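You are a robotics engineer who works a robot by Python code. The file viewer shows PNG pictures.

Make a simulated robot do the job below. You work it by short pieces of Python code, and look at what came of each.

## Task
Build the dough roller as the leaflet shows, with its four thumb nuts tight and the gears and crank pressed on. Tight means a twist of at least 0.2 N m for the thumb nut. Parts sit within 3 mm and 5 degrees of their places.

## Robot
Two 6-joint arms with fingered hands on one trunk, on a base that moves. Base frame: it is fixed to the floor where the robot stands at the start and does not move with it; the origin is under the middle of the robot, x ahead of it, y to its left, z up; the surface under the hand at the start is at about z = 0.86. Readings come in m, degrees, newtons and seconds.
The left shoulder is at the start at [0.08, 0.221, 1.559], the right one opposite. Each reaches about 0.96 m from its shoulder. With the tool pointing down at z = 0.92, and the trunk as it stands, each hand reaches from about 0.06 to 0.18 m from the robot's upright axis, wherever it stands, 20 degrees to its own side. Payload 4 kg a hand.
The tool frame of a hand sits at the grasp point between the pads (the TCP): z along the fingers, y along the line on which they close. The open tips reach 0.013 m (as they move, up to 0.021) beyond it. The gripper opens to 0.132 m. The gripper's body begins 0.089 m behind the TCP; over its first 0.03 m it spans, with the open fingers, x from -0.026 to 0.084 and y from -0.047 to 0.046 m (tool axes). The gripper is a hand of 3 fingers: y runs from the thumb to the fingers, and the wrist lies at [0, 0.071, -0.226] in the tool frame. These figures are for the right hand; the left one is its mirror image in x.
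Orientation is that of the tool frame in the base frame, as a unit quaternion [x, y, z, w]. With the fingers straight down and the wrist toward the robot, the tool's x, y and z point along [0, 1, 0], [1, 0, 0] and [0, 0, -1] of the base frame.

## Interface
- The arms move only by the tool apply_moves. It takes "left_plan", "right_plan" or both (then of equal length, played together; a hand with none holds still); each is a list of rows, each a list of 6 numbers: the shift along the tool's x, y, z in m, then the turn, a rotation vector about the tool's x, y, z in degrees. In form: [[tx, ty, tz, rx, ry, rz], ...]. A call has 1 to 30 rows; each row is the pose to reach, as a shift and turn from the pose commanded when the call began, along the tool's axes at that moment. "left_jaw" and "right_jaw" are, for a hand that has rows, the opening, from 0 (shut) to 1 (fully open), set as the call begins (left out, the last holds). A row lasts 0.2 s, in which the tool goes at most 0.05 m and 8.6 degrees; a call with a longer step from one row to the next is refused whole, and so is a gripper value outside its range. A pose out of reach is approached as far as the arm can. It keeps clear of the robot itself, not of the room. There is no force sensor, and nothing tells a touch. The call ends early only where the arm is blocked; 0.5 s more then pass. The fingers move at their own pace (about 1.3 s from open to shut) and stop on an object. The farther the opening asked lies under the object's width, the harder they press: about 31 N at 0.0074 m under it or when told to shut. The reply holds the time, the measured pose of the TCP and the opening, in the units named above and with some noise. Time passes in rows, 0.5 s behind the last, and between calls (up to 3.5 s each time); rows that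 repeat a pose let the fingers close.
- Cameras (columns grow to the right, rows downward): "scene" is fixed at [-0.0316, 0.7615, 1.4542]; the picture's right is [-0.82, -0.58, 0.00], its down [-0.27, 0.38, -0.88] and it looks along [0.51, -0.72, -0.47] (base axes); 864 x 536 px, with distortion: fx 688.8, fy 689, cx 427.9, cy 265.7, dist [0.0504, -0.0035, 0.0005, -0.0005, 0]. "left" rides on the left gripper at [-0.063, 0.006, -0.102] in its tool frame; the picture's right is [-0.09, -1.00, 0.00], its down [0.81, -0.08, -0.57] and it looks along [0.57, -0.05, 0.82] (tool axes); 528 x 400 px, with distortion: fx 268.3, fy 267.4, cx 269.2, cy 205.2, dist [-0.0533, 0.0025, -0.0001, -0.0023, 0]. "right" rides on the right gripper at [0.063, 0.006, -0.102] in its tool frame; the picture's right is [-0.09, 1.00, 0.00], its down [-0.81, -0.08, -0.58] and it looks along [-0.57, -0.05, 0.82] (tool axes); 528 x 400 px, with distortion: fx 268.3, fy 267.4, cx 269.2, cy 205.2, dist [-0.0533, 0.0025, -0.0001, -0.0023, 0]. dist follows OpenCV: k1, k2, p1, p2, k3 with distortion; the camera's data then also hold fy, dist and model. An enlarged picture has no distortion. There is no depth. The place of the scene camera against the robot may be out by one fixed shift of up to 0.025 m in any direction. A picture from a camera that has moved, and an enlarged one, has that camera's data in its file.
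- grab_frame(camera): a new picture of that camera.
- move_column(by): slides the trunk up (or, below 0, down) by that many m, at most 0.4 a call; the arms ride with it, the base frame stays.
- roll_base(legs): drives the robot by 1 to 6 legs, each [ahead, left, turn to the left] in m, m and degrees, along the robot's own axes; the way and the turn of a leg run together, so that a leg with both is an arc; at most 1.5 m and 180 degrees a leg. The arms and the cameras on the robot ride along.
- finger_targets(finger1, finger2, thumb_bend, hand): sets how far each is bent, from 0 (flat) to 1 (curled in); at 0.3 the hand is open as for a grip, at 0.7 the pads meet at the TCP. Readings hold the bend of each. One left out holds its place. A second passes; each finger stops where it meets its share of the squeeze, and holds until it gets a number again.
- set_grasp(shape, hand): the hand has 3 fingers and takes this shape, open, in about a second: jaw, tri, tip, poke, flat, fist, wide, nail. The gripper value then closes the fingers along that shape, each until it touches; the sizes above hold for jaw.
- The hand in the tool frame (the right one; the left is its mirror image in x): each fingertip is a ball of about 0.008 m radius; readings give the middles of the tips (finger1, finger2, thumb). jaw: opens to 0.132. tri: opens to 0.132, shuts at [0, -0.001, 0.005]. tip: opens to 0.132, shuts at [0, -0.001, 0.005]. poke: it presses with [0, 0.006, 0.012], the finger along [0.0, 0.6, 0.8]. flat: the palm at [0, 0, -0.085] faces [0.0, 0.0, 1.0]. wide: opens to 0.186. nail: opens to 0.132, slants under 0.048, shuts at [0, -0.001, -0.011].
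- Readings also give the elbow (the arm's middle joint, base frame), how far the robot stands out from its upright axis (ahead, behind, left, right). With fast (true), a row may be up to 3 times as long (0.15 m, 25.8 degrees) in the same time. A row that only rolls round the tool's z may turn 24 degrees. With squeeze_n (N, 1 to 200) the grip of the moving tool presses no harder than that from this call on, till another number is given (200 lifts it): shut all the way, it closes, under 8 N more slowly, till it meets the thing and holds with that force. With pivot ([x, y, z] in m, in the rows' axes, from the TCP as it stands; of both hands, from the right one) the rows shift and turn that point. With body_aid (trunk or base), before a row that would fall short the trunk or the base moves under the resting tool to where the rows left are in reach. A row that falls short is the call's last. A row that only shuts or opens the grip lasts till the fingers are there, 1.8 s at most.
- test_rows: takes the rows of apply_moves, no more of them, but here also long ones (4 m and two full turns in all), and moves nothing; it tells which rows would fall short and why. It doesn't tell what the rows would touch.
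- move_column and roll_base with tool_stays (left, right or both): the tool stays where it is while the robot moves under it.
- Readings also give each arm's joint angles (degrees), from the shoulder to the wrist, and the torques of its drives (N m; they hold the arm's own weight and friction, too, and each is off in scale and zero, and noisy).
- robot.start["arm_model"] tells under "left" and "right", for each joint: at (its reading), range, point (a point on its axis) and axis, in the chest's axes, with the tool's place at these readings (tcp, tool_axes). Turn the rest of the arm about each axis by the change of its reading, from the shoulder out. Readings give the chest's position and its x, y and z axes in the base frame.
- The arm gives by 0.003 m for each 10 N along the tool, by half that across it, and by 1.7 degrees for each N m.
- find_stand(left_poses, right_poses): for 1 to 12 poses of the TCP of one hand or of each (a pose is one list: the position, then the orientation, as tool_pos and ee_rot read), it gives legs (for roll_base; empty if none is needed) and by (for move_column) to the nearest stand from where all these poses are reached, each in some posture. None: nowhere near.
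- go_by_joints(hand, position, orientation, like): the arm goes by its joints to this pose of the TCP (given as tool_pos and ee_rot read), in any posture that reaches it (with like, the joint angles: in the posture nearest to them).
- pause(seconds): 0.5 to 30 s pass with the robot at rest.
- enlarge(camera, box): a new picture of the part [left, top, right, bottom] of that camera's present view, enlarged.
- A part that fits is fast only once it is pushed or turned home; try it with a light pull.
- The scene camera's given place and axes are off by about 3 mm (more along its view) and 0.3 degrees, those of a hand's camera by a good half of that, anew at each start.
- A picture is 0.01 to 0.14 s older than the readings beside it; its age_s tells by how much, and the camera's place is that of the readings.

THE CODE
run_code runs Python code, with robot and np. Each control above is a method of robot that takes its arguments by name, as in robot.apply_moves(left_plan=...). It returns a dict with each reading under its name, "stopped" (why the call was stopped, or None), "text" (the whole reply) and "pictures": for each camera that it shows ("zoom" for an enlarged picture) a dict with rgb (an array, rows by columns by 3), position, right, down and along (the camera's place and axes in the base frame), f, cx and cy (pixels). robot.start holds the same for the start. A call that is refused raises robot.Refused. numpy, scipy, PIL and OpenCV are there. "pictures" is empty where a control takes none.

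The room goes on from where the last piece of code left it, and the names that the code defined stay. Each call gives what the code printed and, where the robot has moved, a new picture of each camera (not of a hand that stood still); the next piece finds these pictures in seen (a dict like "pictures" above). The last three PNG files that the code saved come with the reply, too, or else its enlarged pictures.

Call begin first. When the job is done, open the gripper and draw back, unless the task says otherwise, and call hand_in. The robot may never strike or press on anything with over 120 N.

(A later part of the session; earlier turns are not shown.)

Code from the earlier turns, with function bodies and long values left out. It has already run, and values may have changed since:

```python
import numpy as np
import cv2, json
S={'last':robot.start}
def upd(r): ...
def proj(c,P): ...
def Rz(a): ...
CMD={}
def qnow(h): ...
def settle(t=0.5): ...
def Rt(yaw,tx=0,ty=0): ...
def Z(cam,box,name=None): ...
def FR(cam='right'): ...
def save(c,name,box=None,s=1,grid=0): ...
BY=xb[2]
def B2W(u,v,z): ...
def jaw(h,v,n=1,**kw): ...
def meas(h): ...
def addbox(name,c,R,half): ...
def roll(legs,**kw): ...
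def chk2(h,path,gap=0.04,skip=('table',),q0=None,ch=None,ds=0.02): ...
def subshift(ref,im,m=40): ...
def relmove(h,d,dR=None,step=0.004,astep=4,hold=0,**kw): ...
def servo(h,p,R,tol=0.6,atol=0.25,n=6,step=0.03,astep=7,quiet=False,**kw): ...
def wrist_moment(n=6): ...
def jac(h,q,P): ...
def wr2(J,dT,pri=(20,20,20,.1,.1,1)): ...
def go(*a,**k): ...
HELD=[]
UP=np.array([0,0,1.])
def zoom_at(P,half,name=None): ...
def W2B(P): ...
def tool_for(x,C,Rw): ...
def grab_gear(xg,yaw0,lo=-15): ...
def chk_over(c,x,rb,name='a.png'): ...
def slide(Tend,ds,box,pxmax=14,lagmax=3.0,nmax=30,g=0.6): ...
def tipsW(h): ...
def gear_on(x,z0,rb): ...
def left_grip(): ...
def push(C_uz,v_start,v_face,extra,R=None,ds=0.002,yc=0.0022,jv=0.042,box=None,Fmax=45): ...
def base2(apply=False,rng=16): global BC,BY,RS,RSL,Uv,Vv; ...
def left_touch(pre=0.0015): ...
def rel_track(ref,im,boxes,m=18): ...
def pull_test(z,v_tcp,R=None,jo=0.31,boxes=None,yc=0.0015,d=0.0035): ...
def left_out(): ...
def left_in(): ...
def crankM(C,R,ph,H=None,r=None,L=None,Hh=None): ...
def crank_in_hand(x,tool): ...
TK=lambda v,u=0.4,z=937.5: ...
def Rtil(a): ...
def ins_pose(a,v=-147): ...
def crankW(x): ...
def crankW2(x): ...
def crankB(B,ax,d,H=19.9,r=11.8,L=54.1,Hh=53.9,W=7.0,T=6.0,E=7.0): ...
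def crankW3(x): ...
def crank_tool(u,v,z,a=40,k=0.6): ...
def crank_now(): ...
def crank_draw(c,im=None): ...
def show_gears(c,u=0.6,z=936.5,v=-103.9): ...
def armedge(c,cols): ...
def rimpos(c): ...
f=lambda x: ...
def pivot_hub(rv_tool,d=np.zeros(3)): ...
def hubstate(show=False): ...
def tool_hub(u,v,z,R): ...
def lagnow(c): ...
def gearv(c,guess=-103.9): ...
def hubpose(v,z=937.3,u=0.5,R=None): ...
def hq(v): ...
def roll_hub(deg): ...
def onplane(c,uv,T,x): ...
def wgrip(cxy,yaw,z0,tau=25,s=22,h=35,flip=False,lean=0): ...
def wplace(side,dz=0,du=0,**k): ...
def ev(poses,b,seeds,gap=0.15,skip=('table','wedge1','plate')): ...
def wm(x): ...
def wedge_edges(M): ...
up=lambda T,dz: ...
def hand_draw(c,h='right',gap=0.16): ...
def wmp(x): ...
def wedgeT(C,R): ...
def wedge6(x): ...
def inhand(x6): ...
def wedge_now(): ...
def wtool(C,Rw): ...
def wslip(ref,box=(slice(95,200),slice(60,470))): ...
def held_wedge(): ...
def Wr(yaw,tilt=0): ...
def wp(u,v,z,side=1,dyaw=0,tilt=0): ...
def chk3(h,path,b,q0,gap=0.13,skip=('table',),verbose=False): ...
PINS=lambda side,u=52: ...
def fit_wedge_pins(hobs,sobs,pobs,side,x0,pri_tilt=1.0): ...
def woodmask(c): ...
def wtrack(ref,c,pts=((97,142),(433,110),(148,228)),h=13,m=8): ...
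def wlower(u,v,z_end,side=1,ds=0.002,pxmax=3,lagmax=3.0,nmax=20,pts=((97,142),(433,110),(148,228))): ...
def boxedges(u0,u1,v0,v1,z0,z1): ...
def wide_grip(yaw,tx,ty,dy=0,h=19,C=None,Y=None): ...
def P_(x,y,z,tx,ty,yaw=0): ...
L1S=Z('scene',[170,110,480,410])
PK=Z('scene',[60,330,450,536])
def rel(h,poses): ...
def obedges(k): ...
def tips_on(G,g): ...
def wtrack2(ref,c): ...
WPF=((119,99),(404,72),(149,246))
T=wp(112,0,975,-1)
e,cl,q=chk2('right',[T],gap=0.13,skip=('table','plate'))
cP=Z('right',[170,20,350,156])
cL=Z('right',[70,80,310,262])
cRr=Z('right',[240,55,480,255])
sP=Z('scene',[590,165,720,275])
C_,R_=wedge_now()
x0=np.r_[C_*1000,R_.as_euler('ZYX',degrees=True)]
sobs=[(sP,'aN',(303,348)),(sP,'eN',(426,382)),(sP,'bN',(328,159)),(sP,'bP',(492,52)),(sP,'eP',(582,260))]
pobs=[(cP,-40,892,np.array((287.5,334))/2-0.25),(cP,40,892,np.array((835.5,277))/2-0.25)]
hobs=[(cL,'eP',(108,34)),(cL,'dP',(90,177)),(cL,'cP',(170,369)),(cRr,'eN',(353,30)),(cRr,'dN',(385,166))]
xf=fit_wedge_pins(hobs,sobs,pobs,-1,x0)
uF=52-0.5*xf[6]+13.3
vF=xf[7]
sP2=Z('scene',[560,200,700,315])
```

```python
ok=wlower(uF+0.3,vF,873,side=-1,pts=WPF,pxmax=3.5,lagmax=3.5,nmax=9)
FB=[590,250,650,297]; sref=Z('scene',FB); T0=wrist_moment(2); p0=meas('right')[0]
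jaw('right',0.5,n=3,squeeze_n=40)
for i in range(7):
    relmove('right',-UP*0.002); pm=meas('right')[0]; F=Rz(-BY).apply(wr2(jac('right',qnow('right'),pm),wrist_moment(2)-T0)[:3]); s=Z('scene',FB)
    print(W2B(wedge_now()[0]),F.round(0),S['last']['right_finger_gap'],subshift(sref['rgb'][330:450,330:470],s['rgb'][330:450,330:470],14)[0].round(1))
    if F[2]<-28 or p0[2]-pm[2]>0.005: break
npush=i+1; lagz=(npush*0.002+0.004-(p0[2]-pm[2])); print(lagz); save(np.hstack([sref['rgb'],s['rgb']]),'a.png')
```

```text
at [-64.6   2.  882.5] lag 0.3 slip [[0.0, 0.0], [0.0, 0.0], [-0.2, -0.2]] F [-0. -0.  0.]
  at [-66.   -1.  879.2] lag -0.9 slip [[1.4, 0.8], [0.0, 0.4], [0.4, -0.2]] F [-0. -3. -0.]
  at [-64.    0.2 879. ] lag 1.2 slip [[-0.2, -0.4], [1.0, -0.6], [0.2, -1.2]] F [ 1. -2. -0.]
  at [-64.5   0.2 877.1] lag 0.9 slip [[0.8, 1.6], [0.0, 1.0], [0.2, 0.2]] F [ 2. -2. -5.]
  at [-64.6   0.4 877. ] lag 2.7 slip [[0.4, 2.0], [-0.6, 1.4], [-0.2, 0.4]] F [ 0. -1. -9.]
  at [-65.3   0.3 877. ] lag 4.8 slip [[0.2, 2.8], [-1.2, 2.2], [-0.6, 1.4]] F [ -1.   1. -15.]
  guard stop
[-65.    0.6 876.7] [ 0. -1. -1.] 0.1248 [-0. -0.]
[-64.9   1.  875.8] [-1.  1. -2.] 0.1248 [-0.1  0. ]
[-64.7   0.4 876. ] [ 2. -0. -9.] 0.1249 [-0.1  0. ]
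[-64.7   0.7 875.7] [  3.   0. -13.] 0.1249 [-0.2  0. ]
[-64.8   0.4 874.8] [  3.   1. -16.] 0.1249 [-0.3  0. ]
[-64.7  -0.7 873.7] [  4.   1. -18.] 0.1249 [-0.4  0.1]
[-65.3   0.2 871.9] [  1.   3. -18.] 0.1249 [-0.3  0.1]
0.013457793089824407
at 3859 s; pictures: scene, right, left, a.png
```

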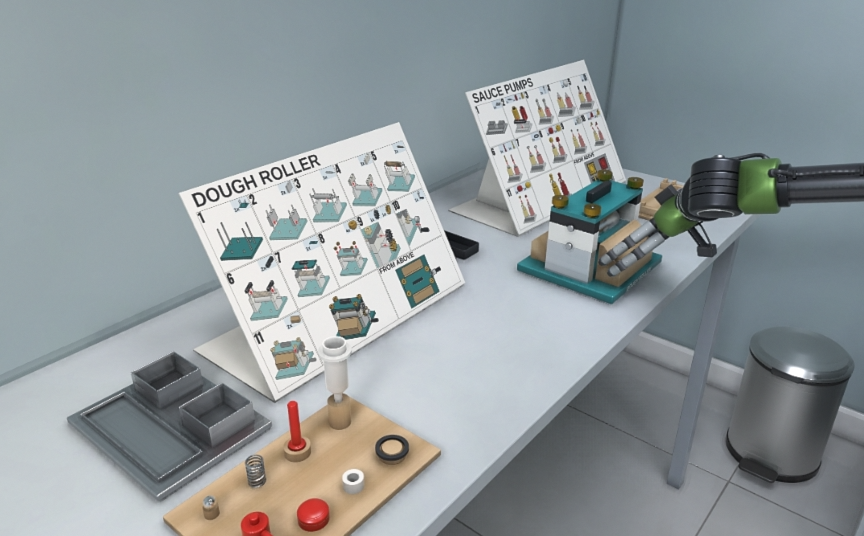

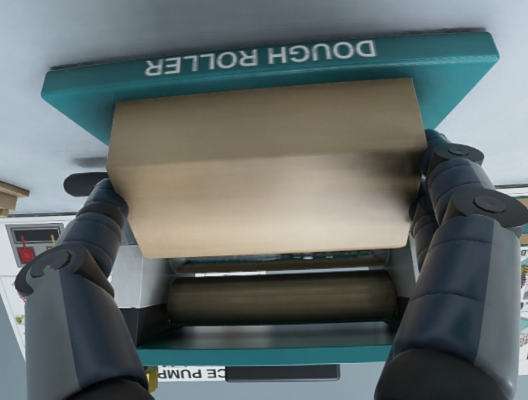

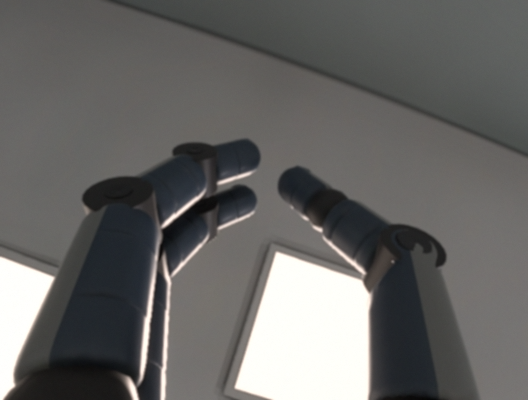

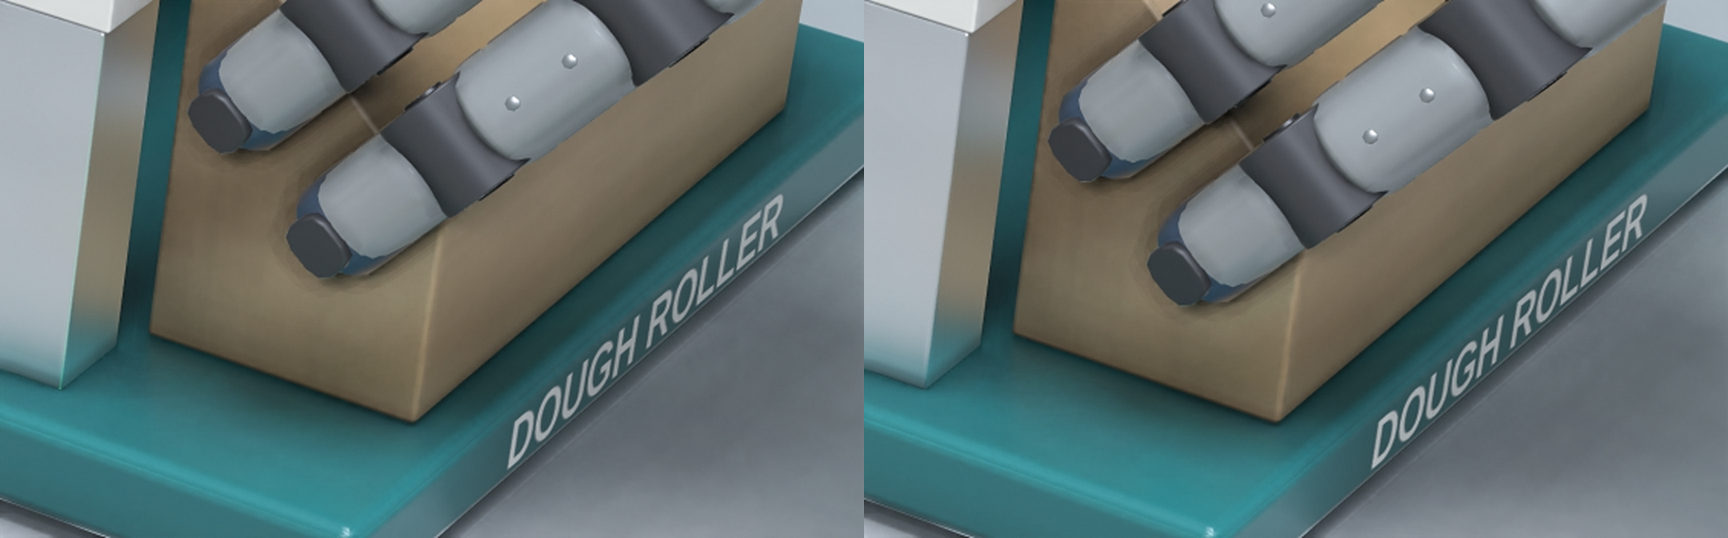

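```python
relmove('right',UP*0.011); jaw('right',0.84,n=4,squeeze_n=20); HELD[:]=[]; settle()
p,R=meas('right'); CMD['right']=(p,R)
addbox('wedgeF',B2W(-65,0,910),Rz(BY),[0.022,0.065,0.034])
go('right',[(p+R.apply([0,0,-0.055]),R)],step=0.01,quiet=True); settle()
# low view: tool nearly level, camera underneath
Rl=wplace(-1,tau=70,flip=True)[1]; Tl=(B2W(-140,0,915),Rl); print(Tl[0]+Rl.apply([0.063,0.006,-0.102]),W2B(Tl[0]+Rl.apply([0.063,0.006,-0.102])))
e,cl,q=chk2('right',[(B2W(-130,0,950),wplace(-1,tau=50,flip=True)[1]),Tl],gap=0.157,skip=())
s=Z('scene',FB); print(subshift(sref['rgb'][330:450,330:470],s['rgb'][330:450,330:470],14)[0].round(1))
c=Z('right',[120,60,420,287],'a.png')
```

```text
[ 0.1173 -0.2868  0.8907] [-257.4    6.   890.7]
   [ 0.244 -0.303  0.95 ] q [ -7. -32.   0. 103. -67. -54. -26.] err 0.0 margin 34 clear (26, 'wedgeF', 'tip')
   [ 0.234 -0.302  0.915] q [-13. -29.   0.  81. -97. -56.  23.] err 0.0 margin 34 clear (33, 'wedgeF', 'tip')
[3.8 0.7]
at 3864 s; pictures: scene, right, left, a.png
```

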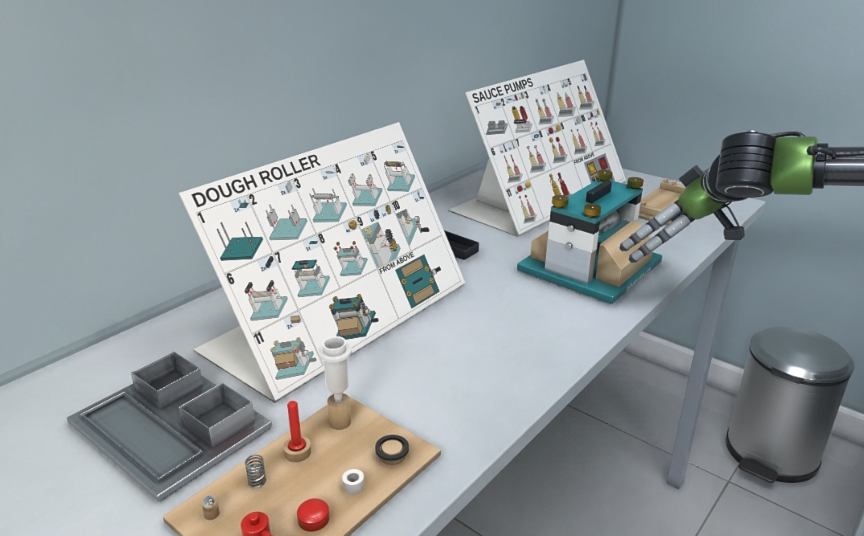

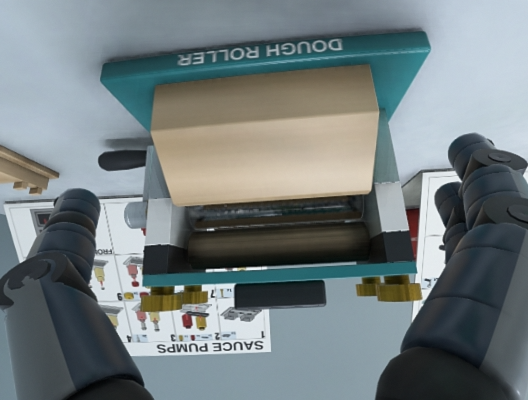

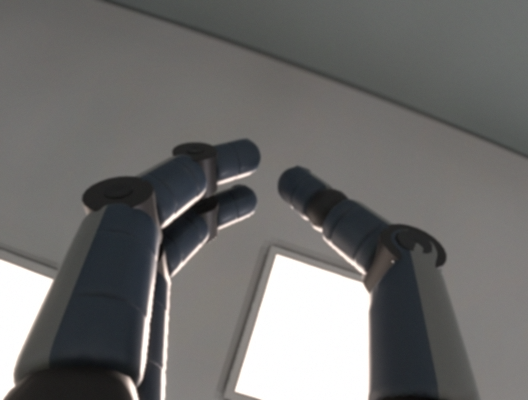

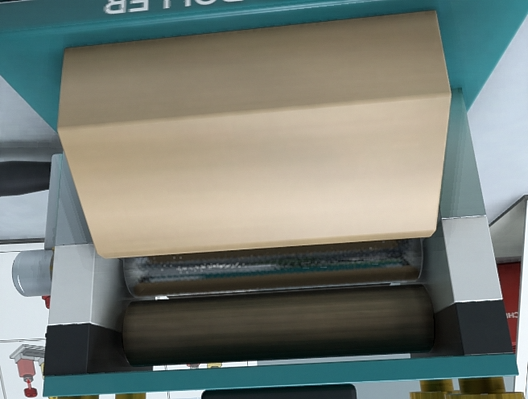

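```python
Tl=(B2W(-142,0,904),Rl); pa=[(B2W(-130,0,950),wplace(-1,tau=50,flip=True)[1]),Tl]
e,cl,q=chk2('right',pa,gap=0.157,skip=()); assert e<0.3 and cl>15
go('right',pa,step=0.015,astep=5,quiet=True); servo('right',*Tl,n=2,step=0.004); settle()
c=FR('right'); print(W2B(c['position']))
ims=[zoom_at(B2W(-87,v,877),44)['rgb'] for v in (60,-60)]
save(np.hstack([np.rot90((255*(i/255.)**0.6).astype(np.uint8),2) for i in ims]),'a.png'); save(np.ascontiguousarray(np.rot90(c['rgb'],2)),'b.png')
```

```text
[ 0.244 -0.303  0.95 ] q [ -7. -32.   0. 103. -67. -54. -26.] err 0.0 margin 34 clear (26, 'wedgeF', 'tip')
   [ 0.232 -0.302  0.904] q [-13. -28.   0.  78. -98. -57.  25.] err 0.0 margin 34 clear (24, 'table', 'tip')
right at [ 0.2328 -0.3016  0.9044] off [1.  0.6 0.4] 0.27 n 2 gap 0.1601 q [-13.6, -28.5, 0.0, 78.5, -97.8, -56.7, 24.9]
[-257.6    8.4  880.1]
at 3868 s; pictures: scene, right, a.png, b.png
```

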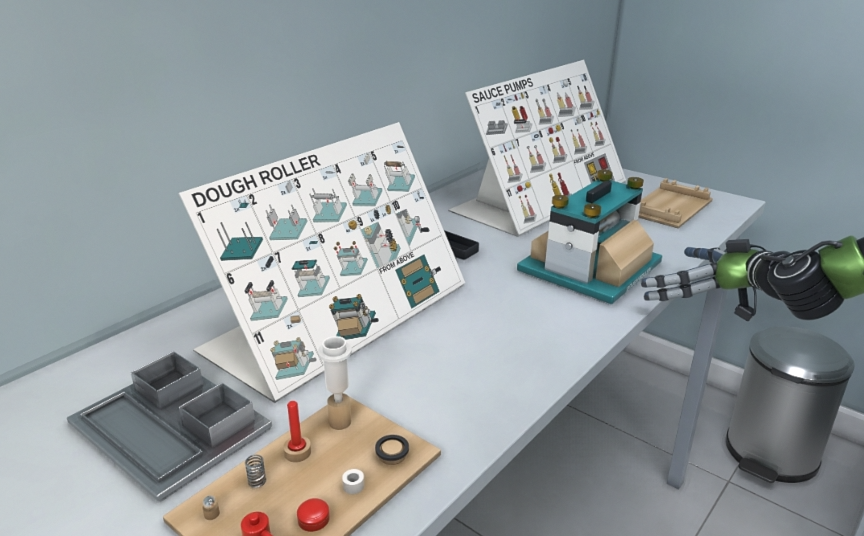

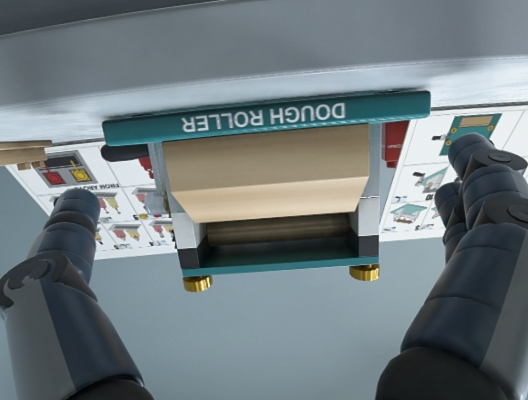

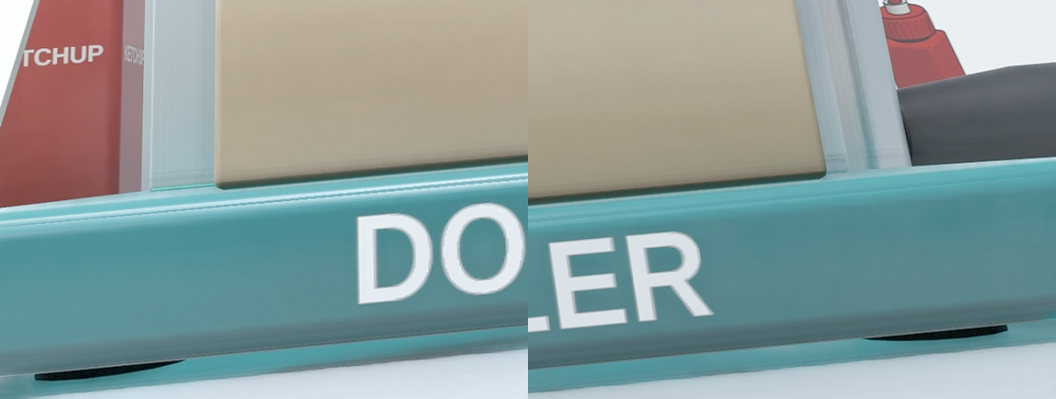

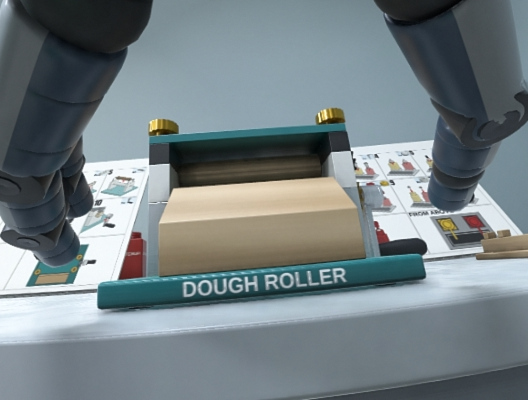

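```python
Rtop=wplace(-1,tau=-5,flip=True)[1]
pa=[(B2W(-140,0,960),wplace(-1,tau=50,flip=True)[1]),(B2W(-120,0,1060),wplace(-1,tau=15,flip=True)[1]),(B2W(-10,-10,1110),wplace(-1,tau=-8,flip=True)[1])]
e,cl,q=chk2('right',pa,gap=0.157,skip=()); assert e<0.3 and cl>15
CMD['right']=meas('right'); go('right',pa,step=0.025,astep=6,quiet=True); settle()
c=FR('right'); print(W2B(c['position']))
ct=zoom_at(B2W(0,-20,950),170); save(np.ascontiguousarray(np.rot90(ct['rgb'],2)),'a.png')
sF=Z('scene',[505,160,690,310]); save(sF['rgb'],'b.png'); print(base2())
```

```text
[ 0.234 -0.302  0.96 ] q [ -8. -34.   0. 106. -66. -55. -26.] err 0.0 margin 32 clear (39, 'table', 'tip')
   [ 0.254 -0.304  1.06 ] q [ -2. -16.   0. 124. -42. -96. -88.] err 0.0 margin 19 clear (49, 'wedgeF', 'tip')
   [ 0.363 -0.323  1.11 ] q [   2.   16.    0.   98.  -45. -115. -110.] err 1.0 margin 0 clear (56, 'nut2', 'tip')
Traceback (most recent call last):
  File "code357", line 3, in <module>
    e,cl,q=chk2('right',pa,gap=0.157,skip=()); assert e<0.3 and cl>15
                                                      ^^^^^^^^^^^^^^^
AssertionError
at 3868 s; pictures: none, as the robot has not moved
```

```python
pa=pa[:2]+[(B2W(-20,-15,1090),wplace(-1,tau=0,flip=True)[1])]
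e,cl,q=chk2('right',pa,gap=0.157,skip=()); assert e<0.3 and cl>15
CMD['right']=meas('right'); go('right',pa,step=0.025,astep=6,quiet=True); settle()
c=FR('right'); print(W2B(c['position']))
ct=zoom_at(B2W(0,-20,940),175); save(np.ascontiguousarray(np.rot90(ct['rgb'],2)),'a.png')
sF=Z('scene',[505,160,690,310]); save(sF['rgb'],'b.png'); print(base2())
```

```text
[ 0.234 -0.302  0.96 ] q [ -8. -34.   0. 106. -66. -55. -26.] err 0.0 margin 32 clear (39, 'table', 'tip')
   [ 0.254 -0.304  1.06 ] q [ -2. -16.   0. 124. -42. -96. -88.] err 0.0 margin 19 clear (49, 'wedgeF', 'tip')
   [ 0.352 -0.327  1.09 ] q [   2.    9.    0.  104.  -43. -109. -104.] err 0.0 margin 6 clear (49, 'nut2', 'tip')
[ -81.6   -7.5 1190.7]
(array([ 0.02, -0.02, -0.01]), array([0.1, 0.1, 0.1, 0.2, 0. , 0.2]))
at 3872 s; pictures: scene, right, a.png, b.png
```

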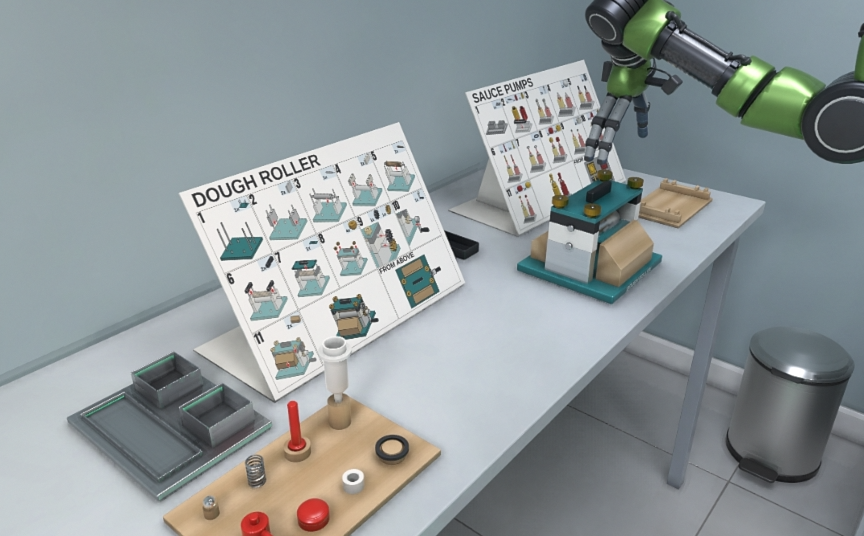

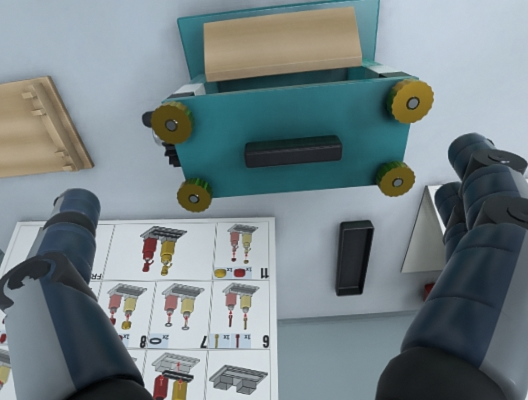

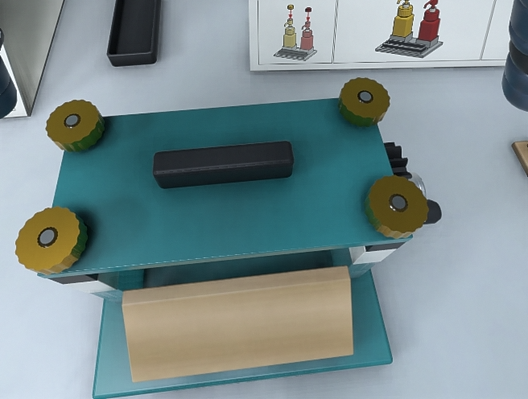

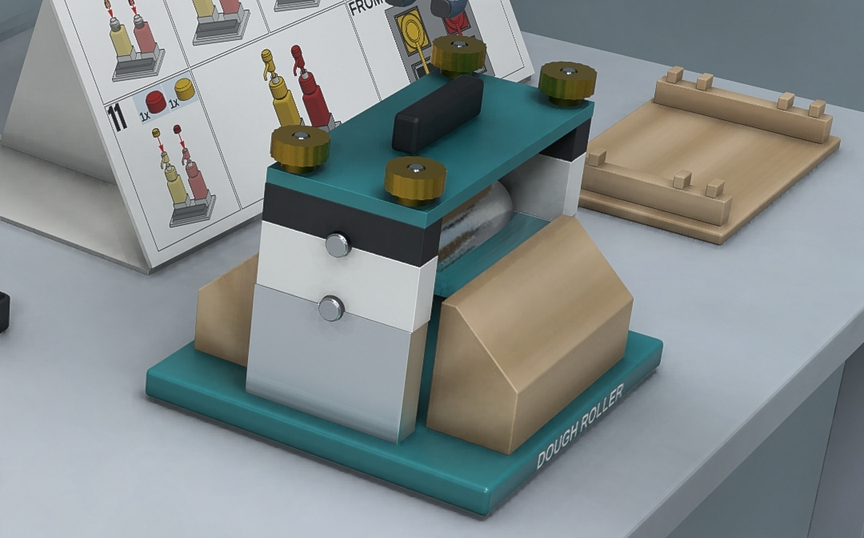

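```python
pa=[(B2W(-40,-120,1090),Rt(100,-10,-8)),(B2W(-45,-190,1040),Rt(110,-10,-15))]
e,cl,q=chk2('right',pa,gap=0.157,skip=()); assert e<0.3 and cl>15
CMD['right']=meas('right'); go('right',pa,step=0.025,astep=6,quiet=True); settle()
c=FR('right'); print(W2B(c['position']))
ct=zoom_at(B2W(0,-110,935),95); save(np.ascontiguousarray(np.rot90((255*(ct['rgb']/255.)**0.75).astype(np.uint8),2)),'a.png')
```

```text
[ 0.324 -0.43   1.09 ] q [  25.    4.    0.  111.  -20.  -91. -129.] err 0.0 margin 9 clear (64, 'nut3', 'tip')
   [ 0.313 -0.5    1.04 ] q [  39.    4.    0.  102.   -4.  -73. -146.] err 0.0 margin 26 clear (41, 'nut3', 'tip')
[-122.  -236.3 1121.1]
at 3875 s; pictures: scene, right, a.png
```

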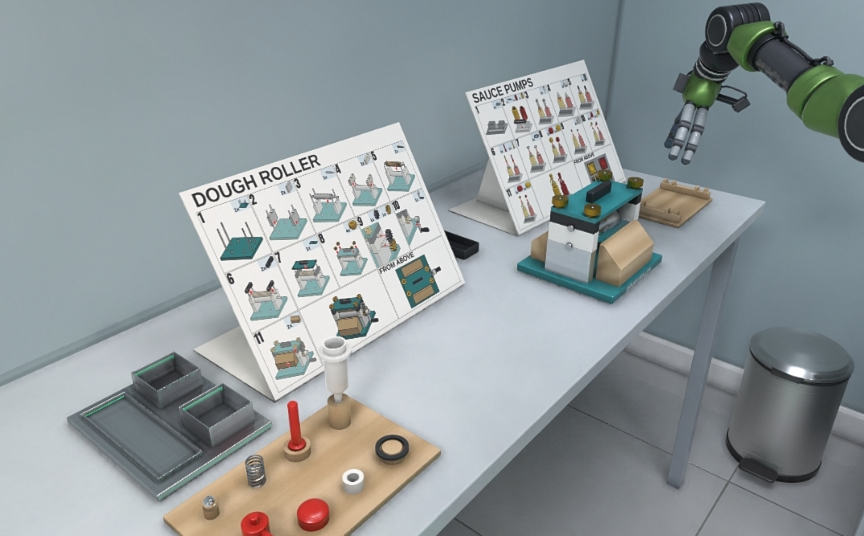

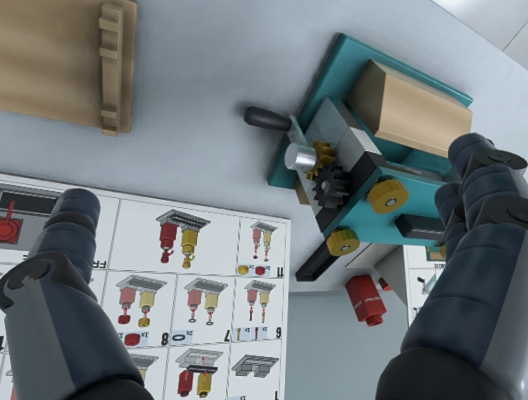

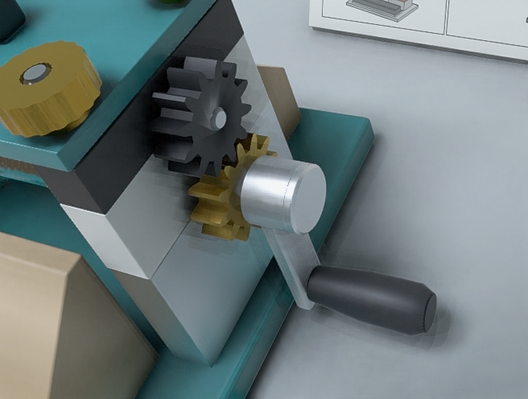

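```python
pa=[(B2W(-90,-170,1100),Rt(110,-10,-15)),(B2W(-150,-120,1130),Rt(105,-10,-15))]
e,cl,q=chk2('right',pa,gap=0.157,skip=()); assert e<0.3 and cl>15
CMD['right']=meas('right'); go('right',pa,step=0.03,quiet=True)
upd(robot.set_grasp(shape='jaw',hand='right')); jaw('right',1.0,n=2); jaw('left',1.0,n=2)
r=roll([[-0.2,0,0]]); upd(robot.pause(seconds=2))
sE=Z('scene',[505,160,690,310]); save(sE['rgb'],'a.png'); print(base2())
s=Z('scene',[170,110,480,410]); print('leaflet 1',subshift(L1S['rgb'][130:330,170:330],s['rgb'][130:330,170:330],10)[0])
s2=Z('scene',[60,330,450,536]); print('pump kit',subshift(PK['rgb'][100:500,20:850],s2['rgb'][100:500,20:850],10))
print('machine',subshift(sF['rgb'][120:500,150:650],sE['rgb'][120:500,150:650],8),S['last']['right_finger_gap'],S['last']['left_finger_gap'],meas('right')[0])
```

```text
[ 0.27  -0.476  1.1  ] q [  40.   -1.    0.  118.   -3.  -84. -147.] err 0.0 margin 25 clear (63, 'nut3', 'tip')
   [ 0.214 -0.421  1.13 ] q [  38.  -11.    0.  134.   -7.  -90. -141.] err 0.0 margin 13 clear (125, 'nut3', 'tip')
None [] [-0.3397, -0.012, -0.4] [0.493, 0.29, 0.512, 0.486] [-0.3362, -0.0105, 1.5782]
(array([ 0.05, -0.08, -0.03]), array([0.1, 0.1, 0. , 0.3, 0. , 0. ]))
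leaflet 1 [ 0.0089 -0.0087]
pump kit (array([-0.0188, -0.0165], dtype=float32), 0.9762356281280518)
machine (array([-0.0034, -0.0317], dtype=float32), 0.978939950466156) 0.1318 0.1315 [ 0.0196 -0.4189  1.1298]
at 3885 s; pictures: scene, right, left, a.png
```

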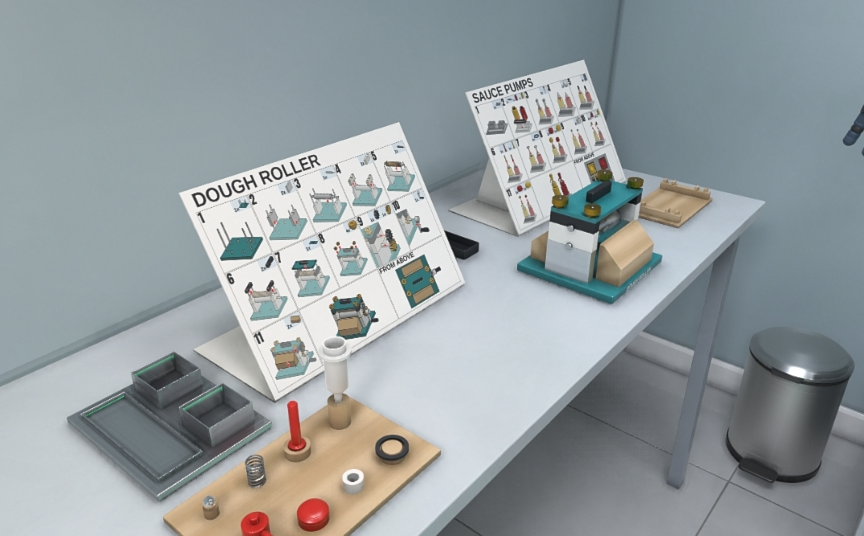

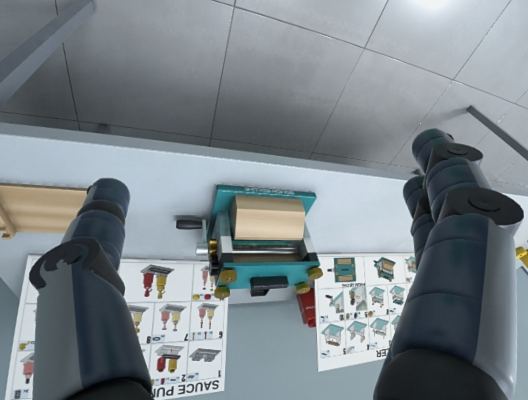

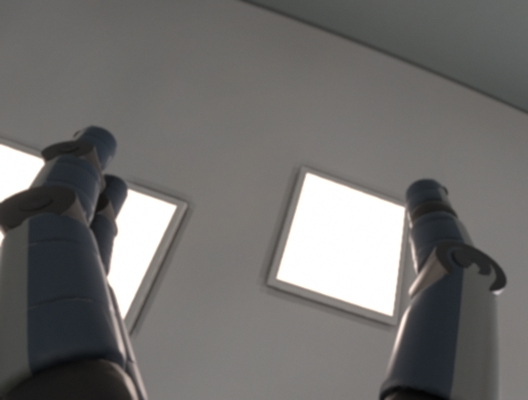

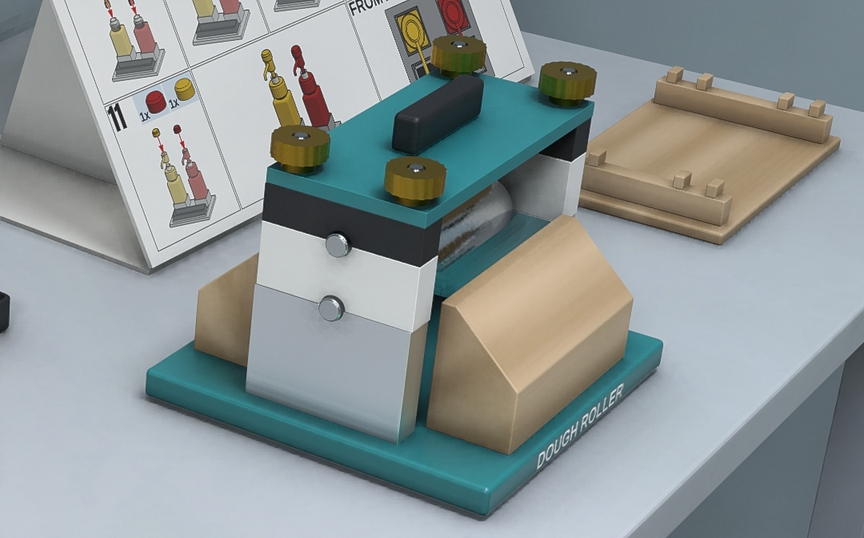

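Request:
hand_in()

```text
Handed in.
```

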